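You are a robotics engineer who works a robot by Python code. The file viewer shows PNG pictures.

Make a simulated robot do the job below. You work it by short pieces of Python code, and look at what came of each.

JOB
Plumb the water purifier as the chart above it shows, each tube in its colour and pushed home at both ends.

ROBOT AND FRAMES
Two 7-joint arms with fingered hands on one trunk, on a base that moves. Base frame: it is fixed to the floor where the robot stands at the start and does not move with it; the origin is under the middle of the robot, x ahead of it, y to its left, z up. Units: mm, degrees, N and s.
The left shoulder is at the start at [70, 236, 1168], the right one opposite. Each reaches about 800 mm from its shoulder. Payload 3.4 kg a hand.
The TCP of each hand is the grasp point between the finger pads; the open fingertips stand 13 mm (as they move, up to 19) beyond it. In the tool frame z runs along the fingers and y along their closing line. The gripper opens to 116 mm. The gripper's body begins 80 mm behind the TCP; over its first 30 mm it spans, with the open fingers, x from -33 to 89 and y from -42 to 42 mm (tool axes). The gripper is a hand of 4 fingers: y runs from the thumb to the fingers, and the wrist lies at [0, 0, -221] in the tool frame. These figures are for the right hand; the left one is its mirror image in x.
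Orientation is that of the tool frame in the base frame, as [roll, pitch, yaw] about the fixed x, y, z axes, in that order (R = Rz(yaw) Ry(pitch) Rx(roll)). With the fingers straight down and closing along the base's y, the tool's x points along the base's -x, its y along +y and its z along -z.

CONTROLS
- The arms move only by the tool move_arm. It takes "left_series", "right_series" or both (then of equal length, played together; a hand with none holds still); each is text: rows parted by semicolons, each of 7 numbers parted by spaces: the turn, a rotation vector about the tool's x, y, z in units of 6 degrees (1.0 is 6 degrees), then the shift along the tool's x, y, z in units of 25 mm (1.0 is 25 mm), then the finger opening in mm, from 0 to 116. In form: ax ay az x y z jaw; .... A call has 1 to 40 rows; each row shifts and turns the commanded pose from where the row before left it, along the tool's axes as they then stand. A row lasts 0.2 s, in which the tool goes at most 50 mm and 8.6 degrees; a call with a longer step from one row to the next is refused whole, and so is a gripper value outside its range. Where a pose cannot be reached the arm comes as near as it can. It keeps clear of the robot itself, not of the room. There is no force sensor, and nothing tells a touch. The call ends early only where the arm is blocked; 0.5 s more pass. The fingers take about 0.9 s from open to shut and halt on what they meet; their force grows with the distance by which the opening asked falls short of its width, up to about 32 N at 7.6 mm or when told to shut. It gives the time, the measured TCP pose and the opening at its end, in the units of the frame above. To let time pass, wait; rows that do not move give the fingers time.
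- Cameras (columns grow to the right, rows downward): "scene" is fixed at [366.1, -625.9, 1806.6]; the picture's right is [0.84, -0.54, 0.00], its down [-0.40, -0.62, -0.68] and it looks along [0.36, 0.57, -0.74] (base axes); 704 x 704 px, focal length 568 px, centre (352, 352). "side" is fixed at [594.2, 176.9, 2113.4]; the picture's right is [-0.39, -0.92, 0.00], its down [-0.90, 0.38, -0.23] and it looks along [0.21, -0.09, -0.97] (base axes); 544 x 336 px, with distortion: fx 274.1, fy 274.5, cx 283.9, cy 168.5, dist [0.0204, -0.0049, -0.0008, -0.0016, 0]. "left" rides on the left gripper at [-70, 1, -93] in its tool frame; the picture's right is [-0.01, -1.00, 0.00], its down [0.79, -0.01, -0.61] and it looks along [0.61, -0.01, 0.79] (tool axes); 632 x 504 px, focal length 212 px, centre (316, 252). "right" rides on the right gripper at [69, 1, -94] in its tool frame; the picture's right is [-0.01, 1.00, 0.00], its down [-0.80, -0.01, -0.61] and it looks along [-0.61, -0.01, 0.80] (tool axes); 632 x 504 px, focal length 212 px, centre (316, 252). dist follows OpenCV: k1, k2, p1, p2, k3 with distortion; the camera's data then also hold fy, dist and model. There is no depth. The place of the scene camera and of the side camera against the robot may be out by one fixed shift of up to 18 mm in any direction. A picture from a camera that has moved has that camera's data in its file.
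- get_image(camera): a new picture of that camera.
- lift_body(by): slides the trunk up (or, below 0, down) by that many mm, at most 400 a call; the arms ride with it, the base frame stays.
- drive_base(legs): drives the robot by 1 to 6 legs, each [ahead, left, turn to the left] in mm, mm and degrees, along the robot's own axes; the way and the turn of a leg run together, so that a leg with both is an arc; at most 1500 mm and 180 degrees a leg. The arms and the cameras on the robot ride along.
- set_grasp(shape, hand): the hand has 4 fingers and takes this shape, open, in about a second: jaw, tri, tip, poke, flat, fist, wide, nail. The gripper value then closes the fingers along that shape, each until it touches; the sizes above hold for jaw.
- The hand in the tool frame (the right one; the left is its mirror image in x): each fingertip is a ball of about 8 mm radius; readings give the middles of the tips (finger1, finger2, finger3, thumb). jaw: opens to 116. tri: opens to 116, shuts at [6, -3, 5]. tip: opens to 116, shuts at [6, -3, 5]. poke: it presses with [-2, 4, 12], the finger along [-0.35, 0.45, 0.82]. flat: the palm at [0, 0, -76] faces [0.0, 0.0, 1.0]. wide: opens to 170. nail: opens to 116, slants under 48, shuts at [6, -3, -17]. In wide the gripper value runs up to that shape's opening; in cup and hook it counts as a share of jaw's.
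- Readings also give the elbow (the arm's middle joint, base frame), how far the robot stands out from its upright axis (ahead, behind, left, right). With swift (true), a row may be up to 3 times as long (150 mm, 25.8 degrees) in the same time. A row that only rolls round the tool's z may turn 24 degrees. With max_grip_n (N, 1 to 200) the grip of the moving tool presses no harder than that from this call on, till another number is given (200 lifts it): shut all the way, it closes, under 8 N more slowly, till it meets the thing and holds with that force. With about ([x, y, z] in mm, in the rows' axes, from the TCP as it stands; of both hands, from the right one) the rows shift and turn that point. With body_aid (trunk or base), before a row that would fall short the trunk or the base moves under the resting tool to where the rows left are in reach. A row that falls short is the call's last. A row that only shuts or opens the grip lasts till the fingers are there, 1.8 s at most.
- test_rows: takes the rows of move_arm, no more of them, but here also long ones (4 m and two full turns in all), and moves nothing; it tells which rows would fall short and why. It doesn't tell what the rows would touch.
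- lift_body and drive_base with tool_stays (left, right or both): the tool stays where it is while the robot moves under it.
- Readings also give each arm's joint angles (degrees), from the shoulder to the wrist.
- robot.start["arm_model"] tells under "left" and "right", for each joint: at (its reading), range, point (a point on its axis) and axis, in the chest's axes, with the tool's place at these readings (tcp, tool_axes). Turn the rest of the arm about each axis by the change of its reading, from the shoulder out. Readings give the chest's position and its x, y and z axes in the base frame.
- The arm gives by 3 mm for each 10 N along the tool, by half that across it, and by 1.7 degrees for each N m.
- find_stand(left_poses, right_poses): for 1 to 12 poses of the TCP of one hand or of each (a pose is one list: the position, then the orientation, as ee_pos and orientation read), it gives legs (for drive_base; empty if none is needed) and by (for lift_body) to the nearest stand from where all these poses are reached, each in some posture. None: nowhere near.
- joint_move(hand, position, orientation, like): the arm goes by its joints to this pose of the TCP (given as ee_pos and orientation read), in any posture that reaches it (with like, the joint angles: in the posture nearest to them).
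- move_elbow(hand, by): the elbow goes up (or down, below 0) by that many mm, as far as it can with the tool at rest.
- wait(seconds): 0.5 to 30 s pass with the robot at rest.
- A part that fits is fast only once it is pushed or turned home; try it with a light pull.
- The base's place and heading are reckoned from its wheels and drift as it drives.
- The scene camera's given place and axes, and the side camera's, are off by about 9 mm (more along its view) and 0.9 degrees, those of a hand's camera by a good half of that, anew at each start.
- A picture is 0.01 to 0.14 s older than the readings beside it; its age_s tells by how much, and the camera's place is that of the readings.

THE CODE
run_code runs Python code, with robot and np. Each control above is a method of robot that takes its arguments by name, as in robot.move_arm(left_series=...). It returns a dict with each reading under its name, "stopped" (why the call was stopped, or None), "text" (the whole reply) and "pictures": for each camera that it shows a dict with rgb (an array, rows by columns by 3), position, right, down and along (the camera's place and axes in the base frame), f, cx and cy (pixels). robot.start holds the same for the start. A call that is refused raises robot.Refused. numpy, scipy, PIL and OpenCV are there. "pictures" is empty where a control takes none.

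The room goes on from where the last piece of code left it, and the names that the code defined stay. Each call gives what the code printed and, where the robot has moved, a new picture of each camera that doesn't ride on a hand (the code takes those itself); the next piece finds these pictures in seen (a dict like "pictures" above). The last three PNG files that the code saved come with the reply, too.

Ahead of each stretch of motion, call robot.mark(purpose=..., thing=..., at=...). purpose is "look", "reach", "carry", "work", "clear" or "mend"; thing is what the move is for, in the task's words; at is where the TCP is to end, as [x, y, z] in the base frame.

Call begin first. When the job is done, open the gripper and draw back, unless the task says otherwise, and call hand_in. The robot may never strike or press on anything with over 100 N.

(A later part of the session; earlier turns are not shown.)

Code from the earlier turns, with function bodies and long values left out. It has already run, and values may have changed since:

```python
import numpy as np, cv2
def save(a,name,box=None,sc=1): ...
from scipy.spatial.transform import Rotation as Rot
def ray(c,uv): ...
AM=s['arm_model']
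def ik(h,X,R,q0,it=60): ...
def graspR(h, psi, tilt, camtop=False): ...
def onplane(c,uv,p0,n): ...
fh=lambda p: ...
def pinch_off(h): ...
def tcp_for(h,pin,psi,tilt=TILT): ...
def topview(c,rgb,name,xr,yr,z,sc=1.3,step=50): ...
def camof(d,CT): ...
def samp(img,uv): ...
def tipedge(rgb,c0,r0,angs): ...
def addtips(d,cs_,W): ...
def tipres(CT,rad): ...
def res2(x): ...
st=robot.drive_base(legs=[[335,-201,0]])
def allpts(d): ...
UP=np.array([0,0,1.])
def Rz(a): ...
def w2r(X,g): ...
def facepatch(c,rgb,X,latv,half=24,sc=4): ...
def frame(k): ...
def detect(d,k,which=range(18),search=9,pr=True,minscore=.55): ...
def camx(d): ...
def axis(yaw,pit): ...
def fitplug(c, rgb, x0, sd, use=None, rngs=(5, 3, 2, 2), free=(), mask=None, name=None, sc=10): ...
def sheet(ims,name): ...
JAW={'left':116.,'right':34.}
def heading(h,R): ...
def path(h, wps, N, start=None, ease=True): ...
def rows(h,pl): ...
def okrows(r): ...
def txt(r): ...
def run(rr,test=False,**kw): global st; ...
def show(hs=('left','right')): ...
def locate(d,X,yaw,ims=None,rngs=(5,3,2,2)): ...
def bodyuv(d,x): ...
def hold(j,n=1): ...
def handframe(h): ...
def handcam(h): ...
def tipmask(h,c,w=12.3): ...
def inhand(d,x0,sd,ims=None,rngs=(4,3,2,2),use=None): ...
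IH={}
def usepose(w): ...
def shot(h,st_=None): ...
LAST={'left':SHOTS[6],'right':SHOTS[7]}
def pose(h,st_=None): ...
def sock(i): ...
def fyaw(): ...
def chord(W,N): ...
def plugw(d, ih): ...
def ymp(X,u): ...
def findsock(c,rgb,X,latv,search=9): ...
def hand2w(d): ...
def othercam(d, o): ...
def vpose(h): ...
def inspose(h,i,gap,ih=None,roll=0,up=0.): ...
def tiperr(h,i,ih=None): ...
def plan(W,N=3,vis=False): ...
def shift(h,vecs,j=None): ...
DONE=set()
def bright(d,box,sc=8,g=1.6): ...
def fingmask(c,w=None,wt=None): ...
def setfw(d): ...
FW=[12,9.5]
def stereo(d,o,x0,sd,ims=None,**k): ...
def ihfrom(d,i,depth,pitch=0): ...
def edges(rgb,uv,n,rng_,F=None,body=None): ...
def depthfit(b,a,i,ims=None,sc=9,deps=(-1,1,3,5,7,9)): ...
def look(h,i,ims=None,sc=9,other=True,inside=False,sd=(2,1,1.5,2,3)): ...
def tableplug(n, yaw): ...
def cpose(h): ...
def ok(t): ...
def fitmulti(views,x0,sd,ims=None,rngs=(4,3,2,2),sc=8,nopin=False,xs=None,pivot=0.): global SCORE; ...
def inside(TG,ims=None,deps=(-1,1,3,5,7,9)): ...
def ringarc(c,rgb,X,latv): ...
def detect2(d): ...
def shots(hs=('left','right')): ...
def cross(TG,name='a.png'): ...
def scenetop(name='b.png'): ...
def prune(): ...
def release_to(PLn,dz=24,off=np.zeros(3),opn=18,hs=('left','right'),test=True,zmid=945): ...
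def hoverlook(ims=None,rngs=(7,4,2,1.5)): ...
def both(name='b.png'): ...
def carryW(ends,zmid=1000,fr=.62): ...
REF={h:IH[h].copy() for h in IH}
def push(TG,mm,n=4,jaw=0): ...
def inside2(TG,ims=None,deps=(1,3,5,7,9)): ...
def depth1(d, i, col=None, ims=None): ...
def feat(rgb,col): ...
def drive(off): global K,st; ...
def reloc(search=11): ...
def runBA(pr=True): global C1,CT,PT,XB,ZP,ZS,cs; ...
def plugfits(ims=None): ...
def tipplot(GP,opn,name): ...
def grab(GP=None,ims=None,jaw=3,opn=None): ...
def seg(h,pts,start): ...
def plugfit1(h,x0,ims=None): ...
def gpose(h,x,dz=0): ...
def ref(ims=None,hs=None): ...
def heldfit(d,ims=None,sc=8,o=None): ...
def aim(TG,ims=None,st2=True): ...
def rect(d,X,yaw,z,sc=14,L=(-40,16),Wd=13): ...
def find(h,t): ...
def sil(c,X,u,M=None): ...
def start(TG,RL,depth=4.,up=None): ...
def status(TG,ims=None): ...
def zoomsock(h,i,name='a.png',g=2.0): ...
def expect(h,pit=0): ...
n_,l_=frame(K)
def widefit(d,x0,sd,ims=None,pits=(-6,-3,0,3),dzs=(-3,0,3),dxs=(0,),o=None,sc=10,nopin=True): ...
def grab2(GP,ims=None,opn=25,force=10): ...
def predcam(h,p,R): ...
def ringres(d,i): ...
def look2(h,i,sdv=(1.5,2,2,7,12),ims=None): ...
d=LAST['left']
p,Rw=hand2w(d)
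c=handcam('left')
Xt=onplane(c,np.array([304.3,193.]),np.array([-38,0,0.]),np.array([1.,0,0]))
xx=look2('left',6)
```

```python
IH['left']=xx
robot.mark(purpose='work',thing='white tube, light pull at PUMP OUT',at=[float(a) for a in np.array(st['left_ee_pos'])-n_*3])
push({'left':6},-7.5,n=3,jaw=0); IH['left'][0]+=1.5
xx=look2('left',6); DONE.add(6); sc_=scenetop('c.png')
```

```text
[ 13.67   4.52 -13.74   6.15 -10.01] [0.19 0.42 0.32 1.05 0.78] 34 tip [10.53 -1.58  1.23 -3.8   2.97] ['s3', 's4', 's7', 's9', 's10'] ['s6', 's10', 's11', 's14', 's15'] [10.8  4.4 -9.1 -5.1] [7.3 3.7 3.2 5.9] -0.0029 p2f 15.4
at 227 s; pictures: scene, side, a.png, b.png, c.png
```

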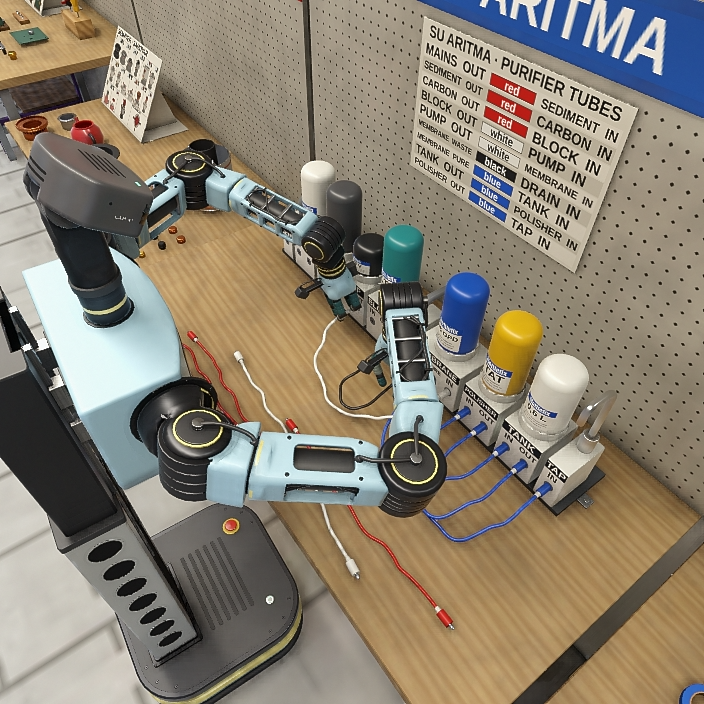

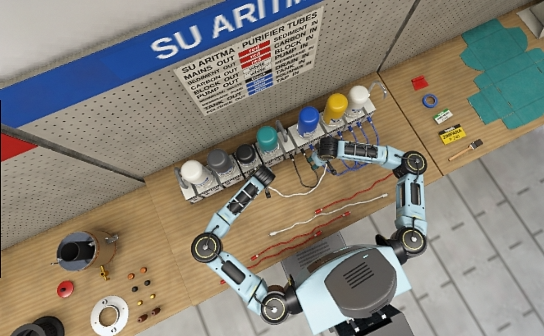

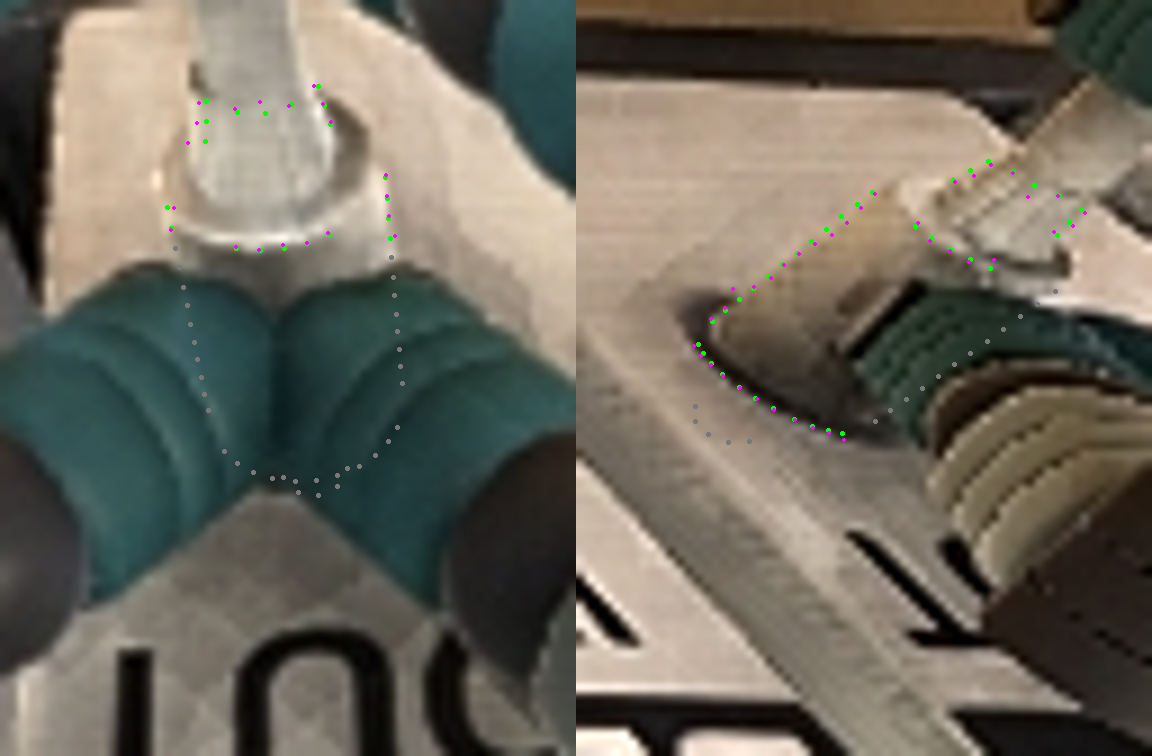

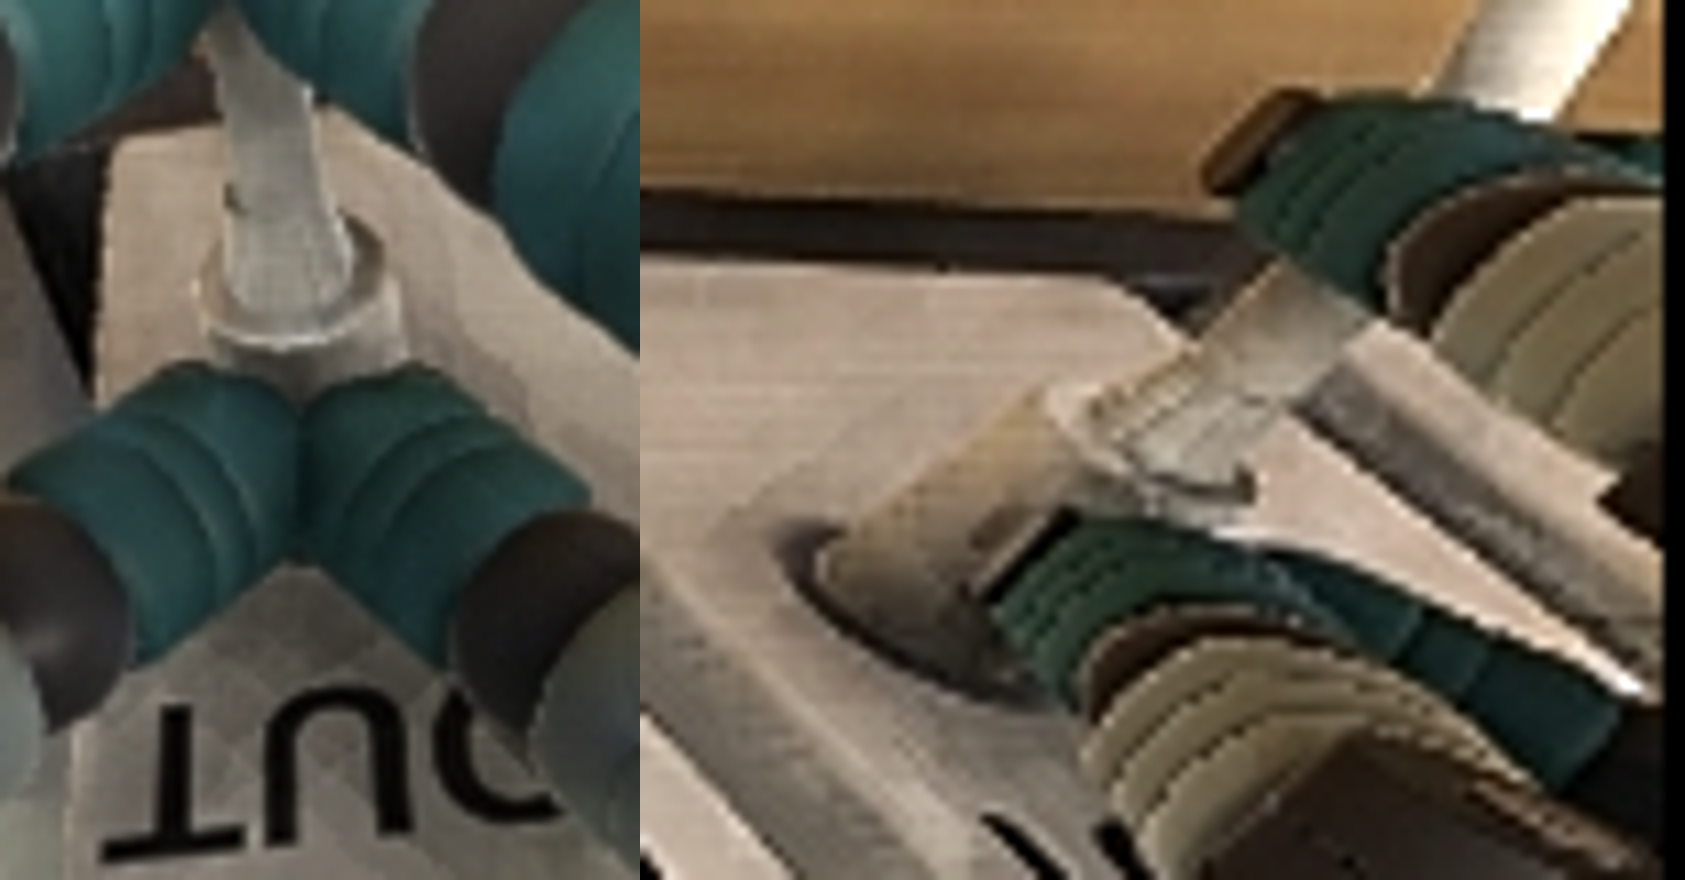

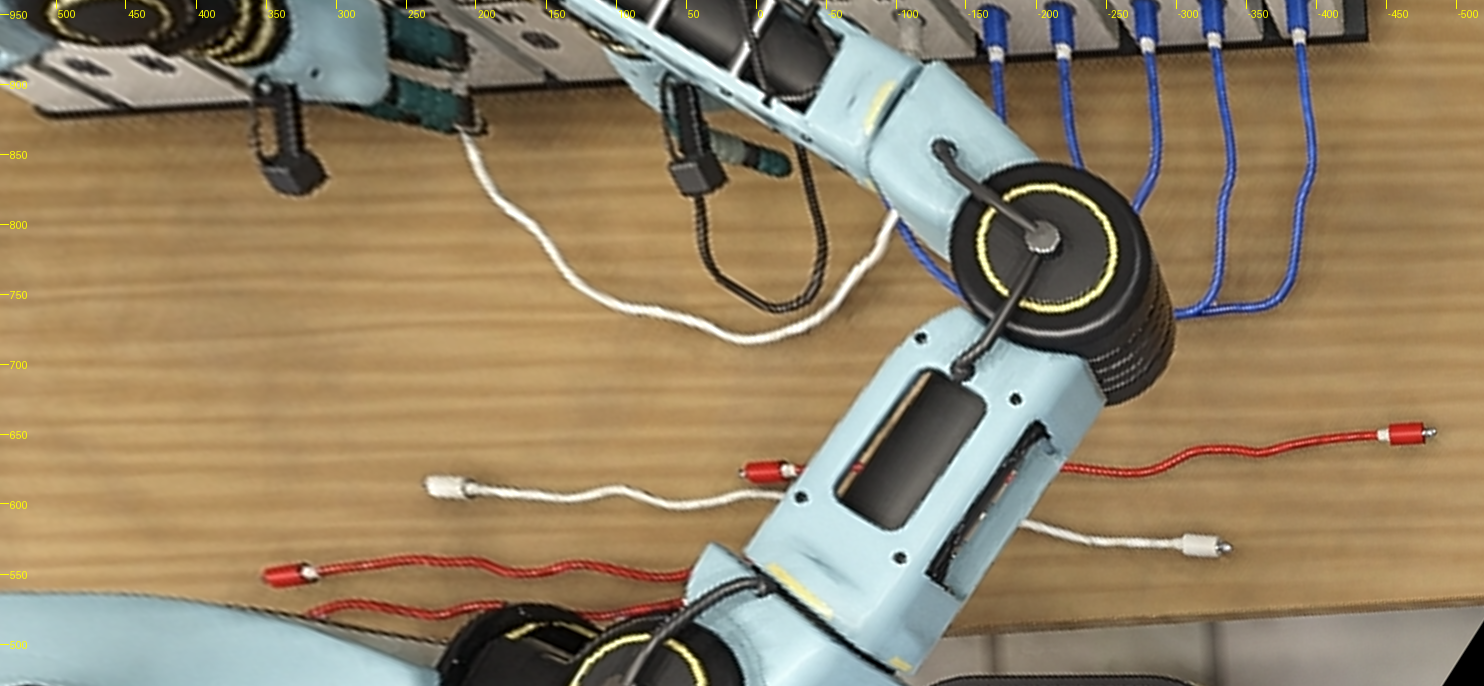

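```python
def tcp(h,p,R,zo=5):
    po=pinch_off(h).copy(); po[2]=zo
    return [float(a) for a in p-R@po]+[float(a) for a in Rot.from_matrix(R).as_euler('xyz',degrees=True)]
def picks(nl,nr,zo=-17):
    o={}
    for h,n,y in (('left',nl,93.5),('right',nr,-86.5)):
        x=tableplug(n,y); p,R=gpose(h,x); o[h]=[tcp(h,p,R,zo)]
    return o
def inserts(il,ir,zo=-17,rl=0):
    return {h:[tcp(h,sock(i)-n_*14,Rot.from_rotvec(n_*np.radians(s*rl)).as_matrix()@graspR(h,4,5),zo)] for h,i,s in (('left',il,-1),('right',ir,1))}
for nl,nr,il,ir in (('w1L','w1R',5,8),('r3L','r3R',4,7),('r2L','r2R',2,3),('r1L','r1R',0,1)):
    a=picks(nl,nr); b=inserts(il,ir,rl=6)
    r=robot.find_stand(left_poses=a['left'],right_poses=a['right']); print(nl,'pick',r['text'] if isinstance(r,dict) else r)
    if il in (5,4):
        r=robot.find_stand(left_poses=a['left']+b['left'],right_poses=a['right']+b['right']); print(nl,'both',r['text'] if isinstance(r,dict) else r)
am=robot.start['arm_model']; print([ (j['range']) for j in am['left']['joints']] if 'joints' in am['left'] else am['left'])
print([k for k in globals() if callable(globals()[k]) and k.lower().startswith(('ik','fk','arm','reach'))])
```

```text
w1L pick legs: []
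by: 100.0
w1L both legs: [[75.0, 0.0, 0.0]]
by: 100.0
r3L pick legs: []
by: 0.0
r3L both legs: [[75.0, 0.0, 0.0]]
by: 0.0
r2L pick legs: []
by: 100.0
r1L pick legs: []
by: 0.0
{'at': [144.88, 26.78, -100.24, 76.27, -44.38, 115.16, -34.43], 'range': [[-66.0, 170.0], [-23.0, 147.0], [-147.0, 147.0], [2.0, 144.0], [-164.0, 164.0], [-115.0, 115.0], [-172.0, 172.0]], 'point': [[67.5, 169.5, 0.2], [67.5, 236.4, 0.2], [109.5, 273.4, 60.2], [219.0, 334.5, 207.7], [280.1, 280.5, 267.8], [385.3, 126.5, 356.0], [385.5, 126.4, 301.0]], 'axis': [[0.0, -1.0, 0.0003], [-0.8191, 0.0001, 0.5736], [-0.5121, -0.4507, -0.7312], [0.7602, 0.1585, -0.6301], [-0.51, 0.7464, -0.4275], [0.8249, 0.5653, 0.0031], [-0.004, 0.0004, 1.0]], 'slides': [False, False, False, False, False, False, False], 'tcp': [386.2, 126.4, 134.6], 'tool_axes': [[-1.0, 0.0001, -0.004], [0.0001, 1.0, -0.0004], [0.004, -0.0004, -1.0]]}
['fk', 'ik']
at 227 s; pictures: scene, side
```

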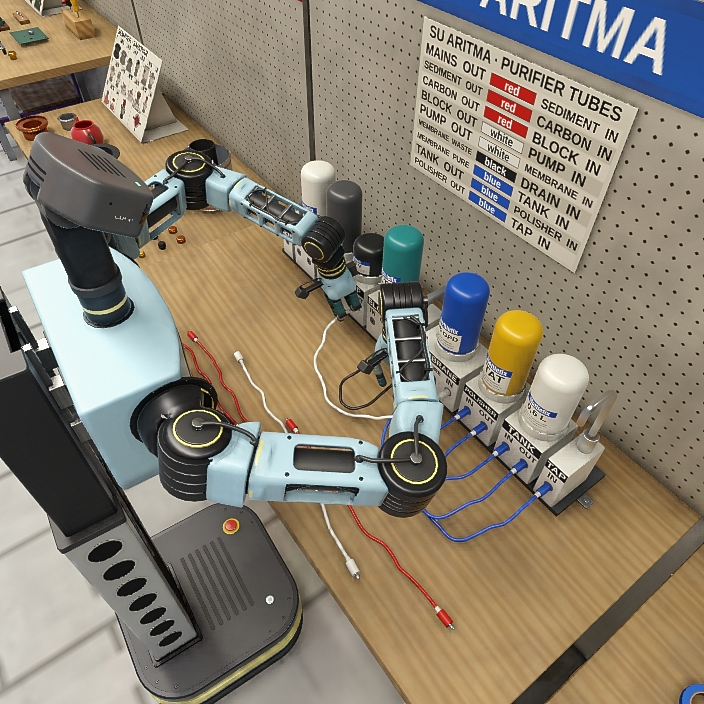

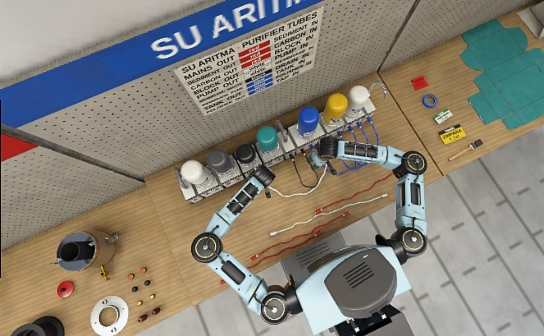

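```python
Q0={'left':np.array([92,33,-100,94,87,-79,-30.]),'right':np.array([77,30,-81,91,76,-90,-34.])}
def armq(h,p,R,base,zo=5,q0=None,dz=0):
    po=pinch_off(h).copy(); po[2]=zo; B=Rz(base[2] if len(base)>2 else 0)
    X=B.T@(p-R@po-np.array([base[0],base[1],0]))-[4.8,2.6,1169.9+dz]
    q,e=ik(h,X,B.T@R,Q0[h] if q0 is None else q0,200); return q,e
def rep(h,p,R,base,zo=-17,dz=0):
    q,e=armq(h,p,R,base,zo,dz=dz); return '%s%s'%(np.round(q).astype(int).tolist(),'' if e<2e-3 else ' FAIL %.3f'%e)
for bx in (334,300,270,240):
    print('base',bx)
    for h,n,y in (('left','w1L',93.5),('right','w1R',-86.5)):
        print('  ',n,rep(h,*gpose(h,tableplug(n,y)),(bx,44)))
    for h,i,s in (('left',5,-1),('right',8,1)):
        print('   s',i,rep(h,sock(i)-n_*14,Rot.from_rotvec(n_*np.radians(s*6)).as_matrix()@graspR(h,4,5),(bx,44)))
print(AM['right']['range'])
```

```text
base 334
   w1L [80, 56, -110, 140, 64, -77, 92]
   w1R [51, 107, -88, 144, 65, -62, 41] FAIL 0.050
   s 5 [88, 43, -100, 93, 87, -72, -35]
   s 8 [75, 8, -82, 69, 74, -83, -34]
base 300
   w1L [81, 54, -108, 134, 68, -76, 87]
   w1R [53, 100, -85, 140, 69, -66, 40]
   s 5 [87, 37, -99, 82, 90, -72, -41]
   s 8 [77, 3, -81, 55, 75, -82, -42]
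base 270
   w1L [82, 52, -107, 128, 72, -76, 83]
   w1R [55, 95, -83, 134, 71, -69, 39]
   s 5 [87, 32, -98, 71, 91, -72, -46]
   s 8 [78, -5, -80, 38, 76, -80, -52]
base 240
   w1L [83, 50, -106, 122, 74, -75, 78]
   w1R [56, 89, -81, 128, 73, -71, 38]
   s 5 [86, 25, -97, 58, 93, -73, -53]
   s 8 [82, -23, -78, 2, 78, -76, -70] FAIL 0.083
[[-66.0, 170.0], [-23.0, 147.0], [-147.0, 147.0], [2.0, 144.0], [-164.0, 164.0], [-115.0, 115.0], [-172.0, 172.0]]
at 227 s; pictures: none, as the robot has not moved
```

```python
ZO={'left':5.,'right':5.}
def pinch_off(h): return np.array([-19. if h=='right' else 19.,0,ZO[h]])
COL='white'; DP=16.; DPH={'left':16.,'right':16.}
OFF=np.array([-44,31,0.])
PL={'left':tableplug('w1L',93.5)+[0,-3.5,0,0,0],'right':tableplug('w1R',-86.5)}; print(PL)
rr=release_to(PL,dz=62,off=OFF,opn=24,hs=('left',),zmid=960)
t=run(rr,test=True); print(len(rr['left']))
for h in PL: print(h,rep(h,gpose(h,PL[h],62)[0]-OFF,gpose(h,PL[h])[1],(334,44),zo=5),rep(h,*gpose(h,PL[h]),(290,75)))
```

```text
{'left': array([608.97, 232.49, 848.  ,  93.93,   0.  ]), 'right': array([ 573.22, -326.85,  848.  ,  -86.07,    0.  ])}
test: every row is in reach
left fingertips at the last pose, as now bent (base frame): [[667.0, 148.0, 905.0], [658.0, 186.0, 910.0], [645.0, 185.0, 910.0], [651.0, 146.0, 906.0]]
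right fingertips at the last pose, as now bent (base frame): [[632.0, -302.0, 909.0], [636.0, -340.0, 908.0], [595.0, -343.0, 910.0], [592.0, -305.0, 908.0]]
29
left [92, 47, -100, 134, 85, -83, 91] [81, 45, -107, 129, 70, -77, 91]
right [64, 109, -76, 141, 87, -77, 29] [54, 102, -85, 135, 73, -64, 34]
at 227 s; pictures: scene, side
```

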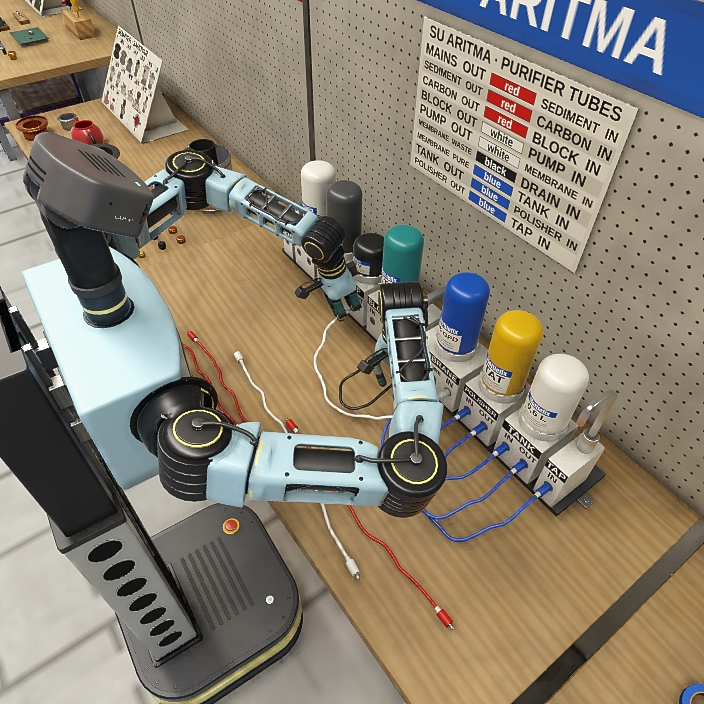

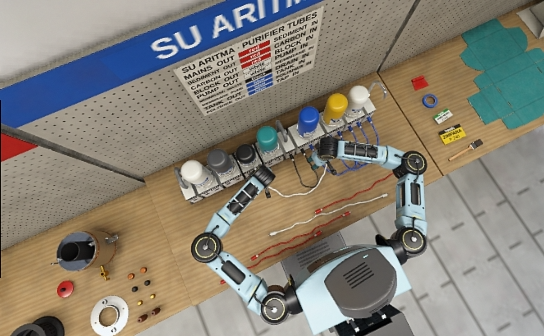

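```python
g,Gm=gpose('left',PL['left'],62)
robot.mark(purpose='reach',thing='white tube for BLOCK OUT to PUMP IN',at=[float(a) for a in g-Gm@pinch_off('left')])
run(rr); drive(OFF)
st=robot.set_grasp(shape='nail',hand='left'); print(st['text'])
d=shot('left'); o=shot('right'); both(); show()
```

```text
[289.5, 72.3, 0.6] None
t: 236.6
left_ee_pos: [609.8, 197.9, 912.2]
left_orientation: [180.0, -0.5, 94.1]
left_width: 114.0
left_shape: nail
left_fingertips: [[-19.0, 65.1, 6.0], [19.5, 64.0, 5.7], [18.9, -63.8, 6.1], [-17.8, -65.3, 5.7]]
left_joint angles: [96.2, 46.2, -102.5, 134.2, 87.6, -81.7, 91.0]
left_elbow: [563.7, 496.8, 1184.6]
right_ee_pos: [570.2, -291.3, 913.5]
right_orientation: [-179.8, 0.7, 94.0]
right_width: 23.5
right_shape: tip
right_fingertips: [[19.3, 19.6, 4.4], [-18.6, 20.4, 4.5], [-19.2, -20.1, 4.1], [19.7, -19.5, 5.0]]
right_joint angles: [68.1, 111.2, -78.3, 141.9, 87.2, -78.9, 28.7]
right_elbow: [301.3, -424.7, 1197.6]
trunk travel left (down, up): [-672.0, 268.0]
robot x, y, heading: [289.5, 72.3, 0.6]
stands out: [396.0, 263.0, 479.0, 568.0]
chest position: [292.6, 76.3, 1165.4]
chest axes: [[0.9999, 0.0123, -0.0016], [-0.0123, 0.9999, 0.0008], [0.0016, -0.0008, 1.0]]
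left pinch [609.53 217.13 907.29] head/tilt [94.04  0.49] roll -0.04 w 114.0 q [  96   46 -102  134   88  -82   91]
right pinch [ 570.94 -311.68  909.38] head/tilt [-85.97   0.66] roll -0.19 w 23.5 q [ 68 111 -78 142  87 -79  29]
at 237 s; pictures: scene, side, b.png
```

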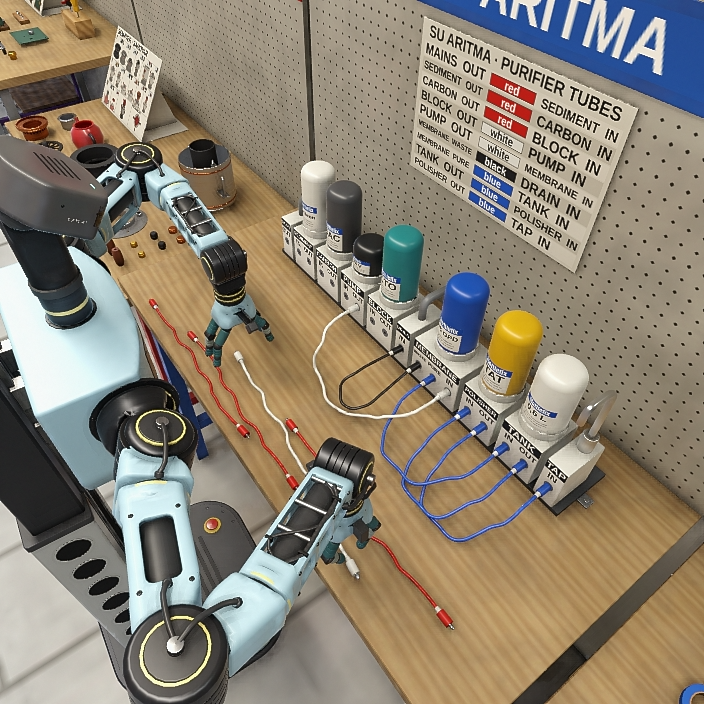

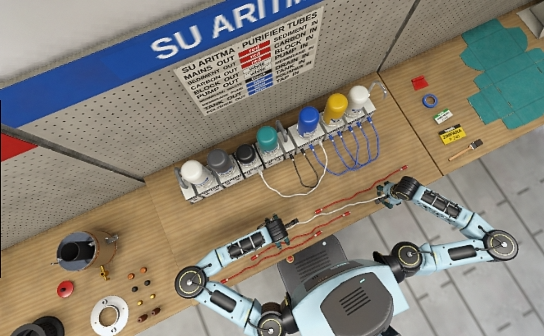

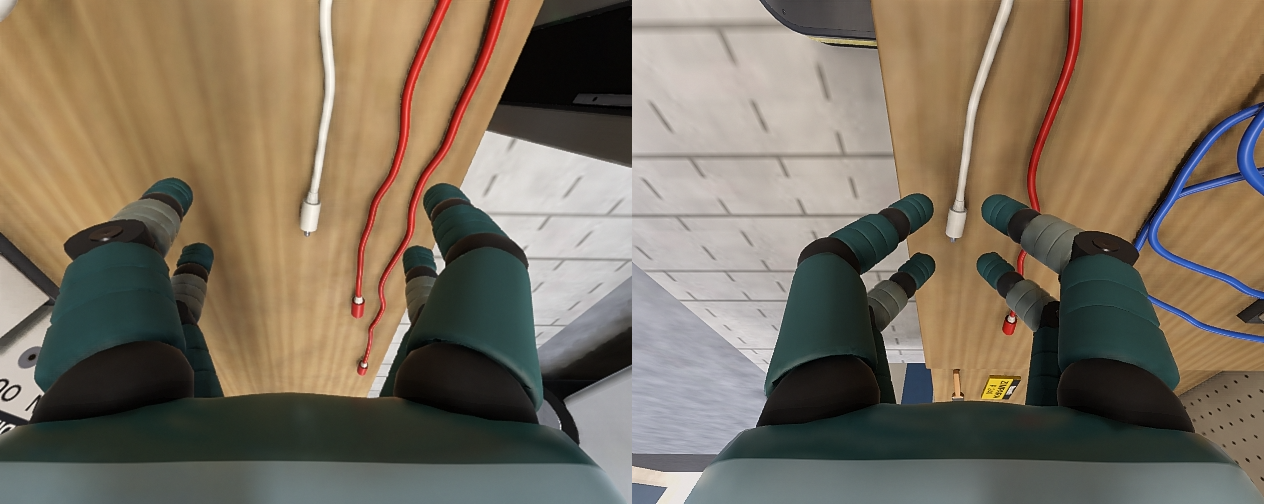

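```python
JAW['left']=116; ims=[]
for h in PL: PL[h]=plugfit1(h,PL[h],ims)
g,Gm=gpose('left',PL['left'],22)
rr=plan({'left':[(.8,g+UP*3,Gm,25),(1,g,Gm,25)]},6,vis=True); rr['left']=np.r_[rr['left'],hold(25)]
robot.mark(purpose='reach',thing='white tube, left plug',at=[float(a) for a in g-Gm@pinch_off('left')])
run(rr); print(st['left_fingertips'],st['left_width']); d=shot('left'); o=shot('right'); both(); sheet(ims,'a.png')
```

```text
left [610.53 232.04 847.99  86.57  -0.01] 38.98575674049862
right [ 571.8  -327.2   848.    -93.82   -0.01] 43.63771159592342
[[-19.5, 20.3, -17.7], [18.7, 19.1, -18.3], [18.9, -20.0, -17.9], [-18.9, -20.7, -18.3]] 25.7
at 239 s; pictures: scene, side, b.png, a.png
```

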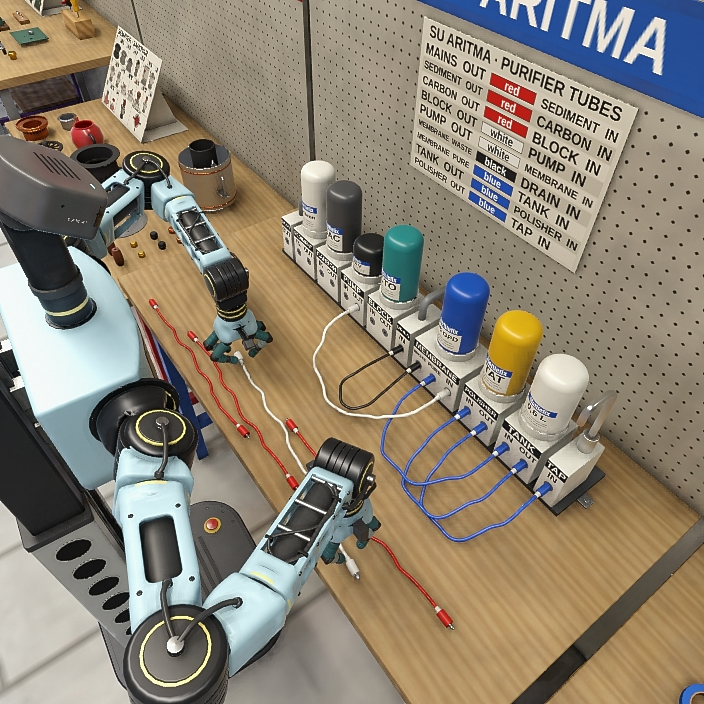

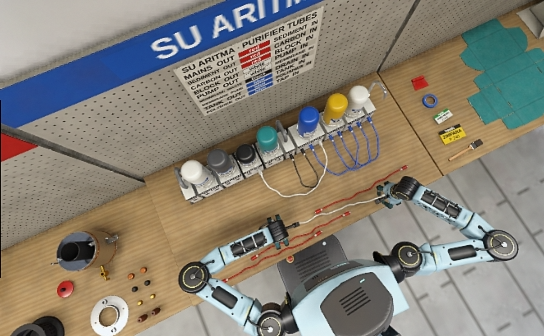

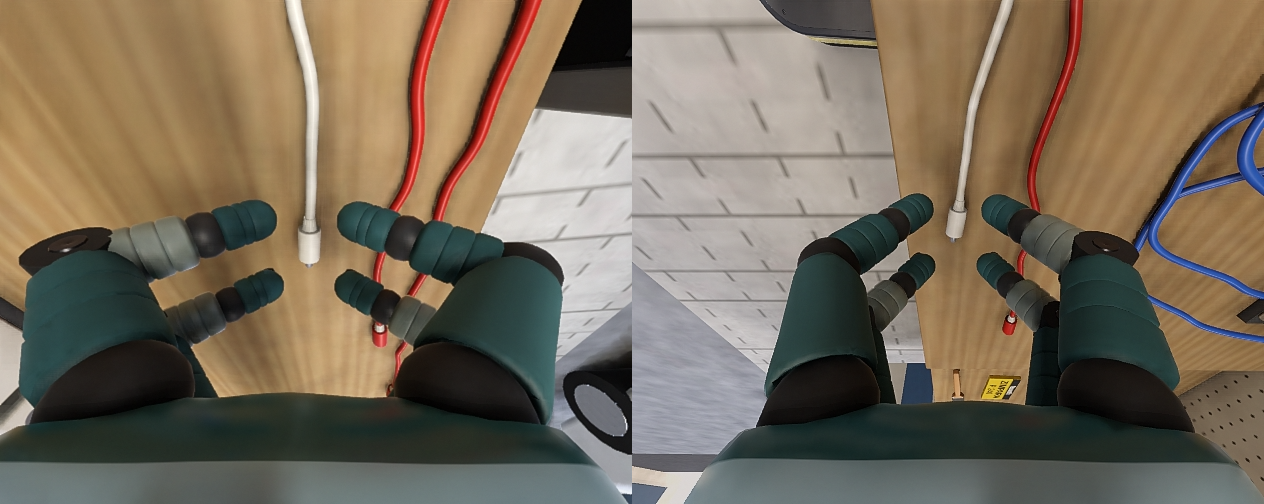

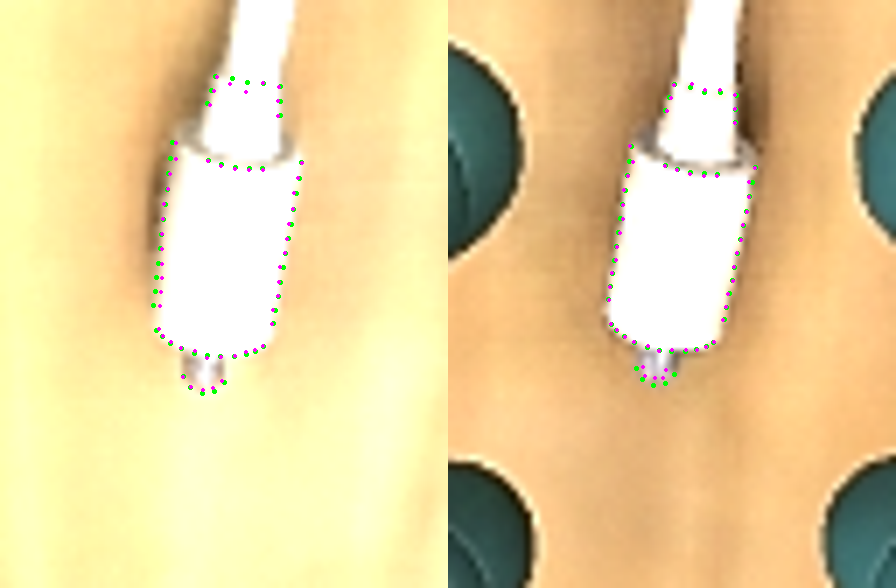

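```python
ZO['left']=-18.; c=handcam('left'); print(c['p'])
for nm,uv,xx_ in (('T tip',(258,218),-38),('T dip',(205,235),-38),('T mid',(160,248),-38),('T pip',(85,262),-38),('F tip',(355,219),-38),('F dip',(402,237),-38),('F mid',(447,251),-38),('F pip',(520,280),-38),('lead tip',(269,285),0),('lead dip',(230,304),0),('lead mid',(200,316),0),('lead tip',(350,285),0),('lead dip',(388,305),0)):
    print(nm,onplane(c,np.array(uv,float),np.array([xx_,0,0.]),np.array([1.,0,0])))
save(d['rgb'],'a.png',(0,170,632,420),2.6)
```

```text
[-79.5    3.11  73.48]
T tip [-38.   -19.38  -1.36]
T dip [-38.   -35.11  11.35]
T mid [-38.   -46.19  19.21]
T pip [-38.   -63.76  26.47]
F tip [-38.    19.33  -1.81]
F dip [-38.    34.25  10.72]
F mid [-38.    46.48  18.57]
F pip [-38.    60.65  31.48]
lead tip [  0.   -19.46  -0.98]
lead dip [  0.   -35.23  11.18]
lead mid [  0.   -46.11  17.81]
lead tip [ 0.   21.7  -1.71]
lead dip [ 0.   37.88 10.64]
at 239 s; pictures: a.png
```

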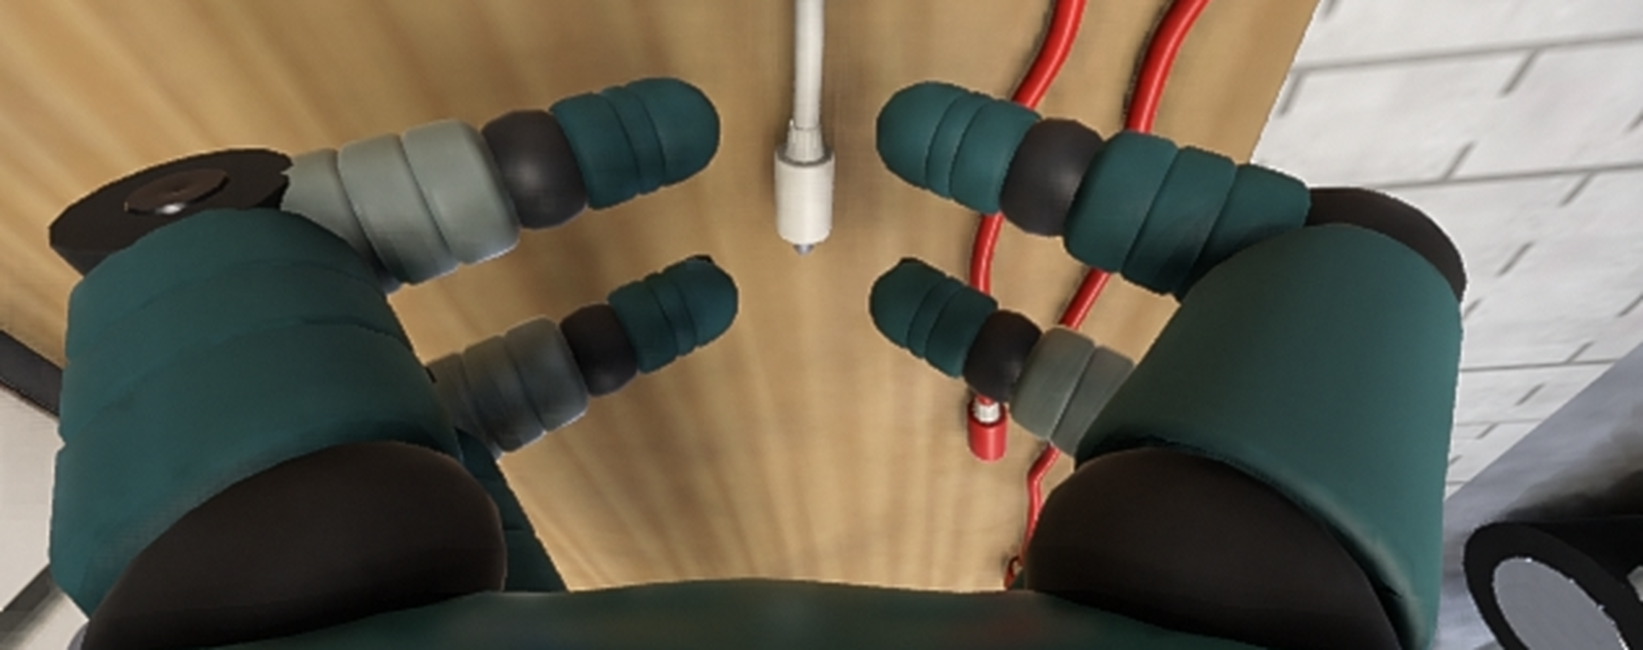

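```python
ims=[]; PL['left']=plugfit1('left',PL['left'],ims)
GP={'left':gpose('left',PL['left'],.8)}
robot.mark(purpose='reach',thing='white tube, left plug',at=[float(a) for a in GP['left'][0]-GP['left'][1]@pinch_off('left')])
def fingmask(c,w=None,wt=None):
    w=FW[0] if w is None else w; wt=FW[1] if wt is None else wt; a,b=FW[2:4]
    Xs=np.array([[x,sg*(ww+k*a),k*b+z] for x,ww,z in((0,w,0),(-38,wt,-2)) for sg in(-1,1) for k in range(8)])
    def m(uv):
        dd=np.array([ray(c,u) for u in uv]); v=Xs-c['p']
        dist=np.linalg.norm(np.cross(dd[:,None],v[None]),axis=-1)
        return (dist.min(1)>8.9)&(uv[:,0]>4)&(uv[:,0]<628)&(uv[:,1]>4)&(uv[:,1]<500)
    return m
FW=[14,10,3.2,3.6]
def setfw(d):
    t=np.abs(d['tips'][:,1]); FW[:]=[(t[1]+t[2])/2,(t[0]+t[3])/2]+([4.2,3.1] if d['tips'][:,2].mean()<-8 else [3.2,3.6])
def grab2(GP,ims=None,opn=25,force=10,nh=2):
    W={h:[(.6,GP[h][0]+UP*11,GP[h][1],opn),(1,*GP[h],opn)] for h in GP}
    rr=plan(W,5,vis=True); rr={h:np.r_[rr[h],hold(opn),hold(0,nh)] for h in rr}
    run(rr,max_grip_n=force); ref(ims,list(GP))
    if ims is not None: ims+=[bright(LAST[h],(240,190,390,330),4,1.2) for h in GP]
grab2(GP,ims,force=8,nh=3); sheet(ims,'a.png'); show(['left'])
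```

```text
left [609.9  231.5  848.    86.51  -0.03] 43.713415162262415
left ih [16.34  0.81 -1.42  2.97  0.16] score 27 pinch [609.35 215.43 849.5 ] tips [ 10.2  14.8 -15.1  -8.2] [-17.8 -17.8 -17.3 -16.6]
left pinch [609.35 215.43 849.5 ] head/tilt [86.09  0.37] roll -0.01 w 5.5 q [  86   43 -110  130   73  -75   85]
at 241 s; pictures: scene, side, a.png
```

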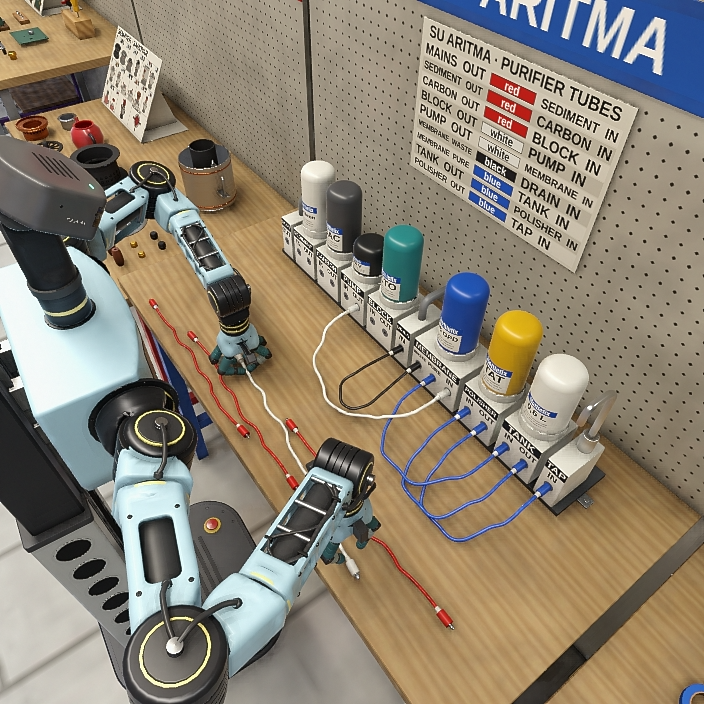

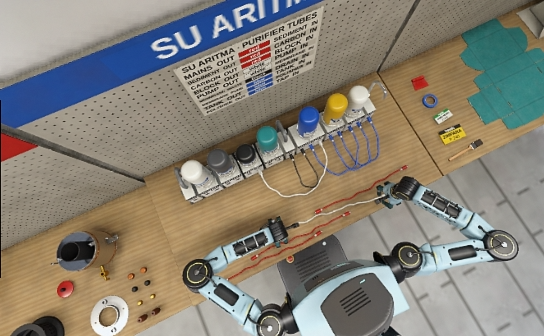

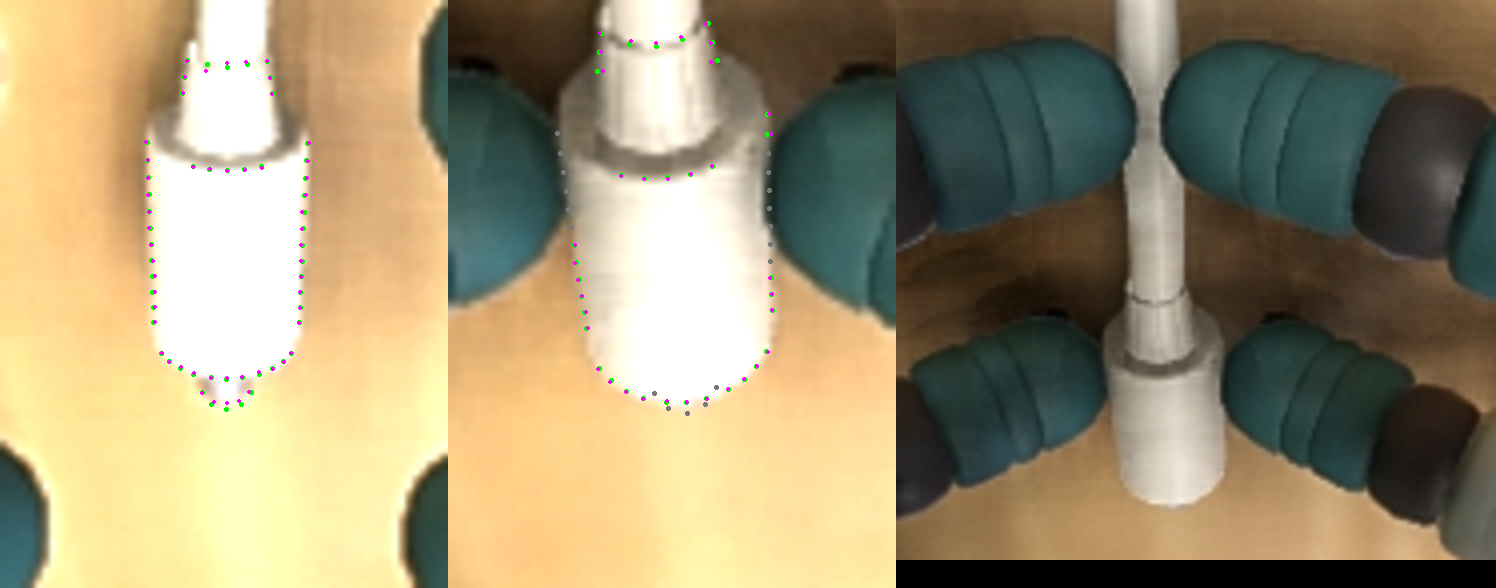

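```python
robot.mark(purpose='carry',thing='white tube, left plug',at=[float(a) for a in np.array(st['left_ee_pos'])+UP*16])
run({'left':shift('left',[UP*4-l_*.5,UP*7-l_*1.2,UP*7-l_*1.5,UP*3-l_*.5],0)})
d=shot('left'); ims=[]
xx,sd=widefit(d,REF['left'],[.4,1,2,7,15],ims,pits=(-6,-3,0,3),dzs=(-2,0,2),sc=7); print(xx,sd,SCORE,d['tips'],st['left_width']); ims.append(bright(d,(240,190,390,330),4,1.2)); sheet(ims,'a.png'); show(['left'])
```

```text
[16.34  0.54 -0.85  1.81  0.  ] [0.38 0.14 0.28 0.41 0.42] 20.54469133941435 [[-18.3   8.9 -17.8]
 [ 18.7  13.2 -18.8]
 [ 19.6 -13.4 -18.3]
 [-19.6  -8.1 -18.4]] 5.1
left pinch [610.23 211.31 866.95] head/tilt [86.17  0.64] roll -0.12 w 5.1 q [  90   43 -109  131   77  -76   85]
at 243 s; pictures: scene, side, a.png
```

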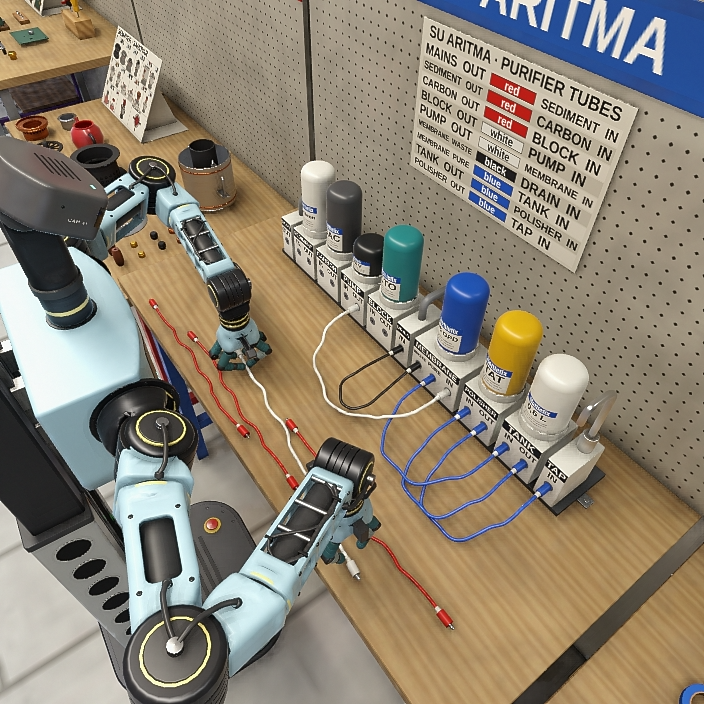

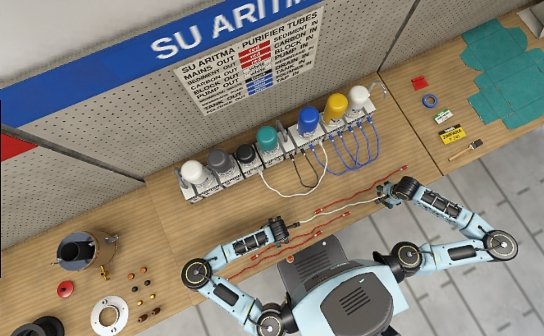

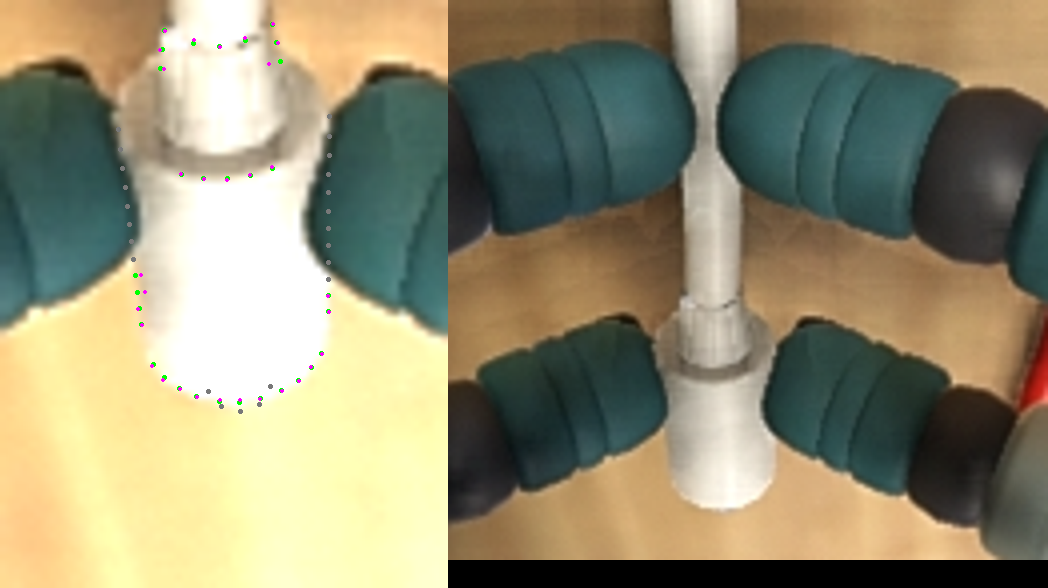

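```python
IH['left']=xx; REF['left']=xx.copy()
o=shot('right'); ims=[]; PL['right']=plugfit1('right',PL['right'],ims)
ZO['right']=-18.
g,Gm=gpose('right',PL['right'],24)
robot.mark(purpose='reach',thing='white tube, right plug',at=[float(a) for a in g-Gm@pinch_off('right')])
st=robot.set_grasp(shape='nail',hand='right'); JAW['right']=116; o=shot('right')
rr=plan({'right':[(.45,g+UP*34,Gm,40),(.8,g+UP*8,Gm,25),(1,g,Gm,25)]},7,vis=True)
t=run(rr,test=True)
if ok(t):
    run(rr); o=shot('right'); print(o['tips']); PL['right']=plugfit1('right',PL['right'],ims)
    d=shot('left'); xx,sd=widefit(d,REF['left'],[.4,1,2,7,15],ims,pits=(-6,-3,0,3),dzs=(-2,0,2),sc=7); print(xx,sd,SCORE,d['tips'],st['left_width']); ims.append(bright(d,(240,190,390,330),4,1.2)); sheet(ims,'a.png'); both()
```

```text
right [ 571.59 -329.23  848.    -93.82   -0.01] 43.99660379864959
test: every row is in reach
right fingertips at the last pose, as now bent (base frame): [[639.0, -279.0, 845.0], [637.0, -317.0, 846.0], [509.0, -308.0, 846.0], [511.0, -270.0, 845.0]]
[[ 19.   19.7 -17.9]
 [-19.7  20.9 -17.4]
 [-19.4 -21.4 -18.6]
 [ 18.7 -19.6 -17.7]]
right [ 571.7  -329.45  847.99  -93.76   -0.02] 39.69941224256709
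[16.28  0.54 -0.81  1.87  0.01] [0.38 0.14 0.28 0.42 0.42] 20.38933703487634 [[-18.3   8.9 -17.8]
 [ 18.7  13.2 -18.8]
 [ 19.6 -13.4 -18.3]
 [-19.6  -8.1 -18.4]] 5.1
at 246 s; pictures: scene, side, a.png, b.png
```

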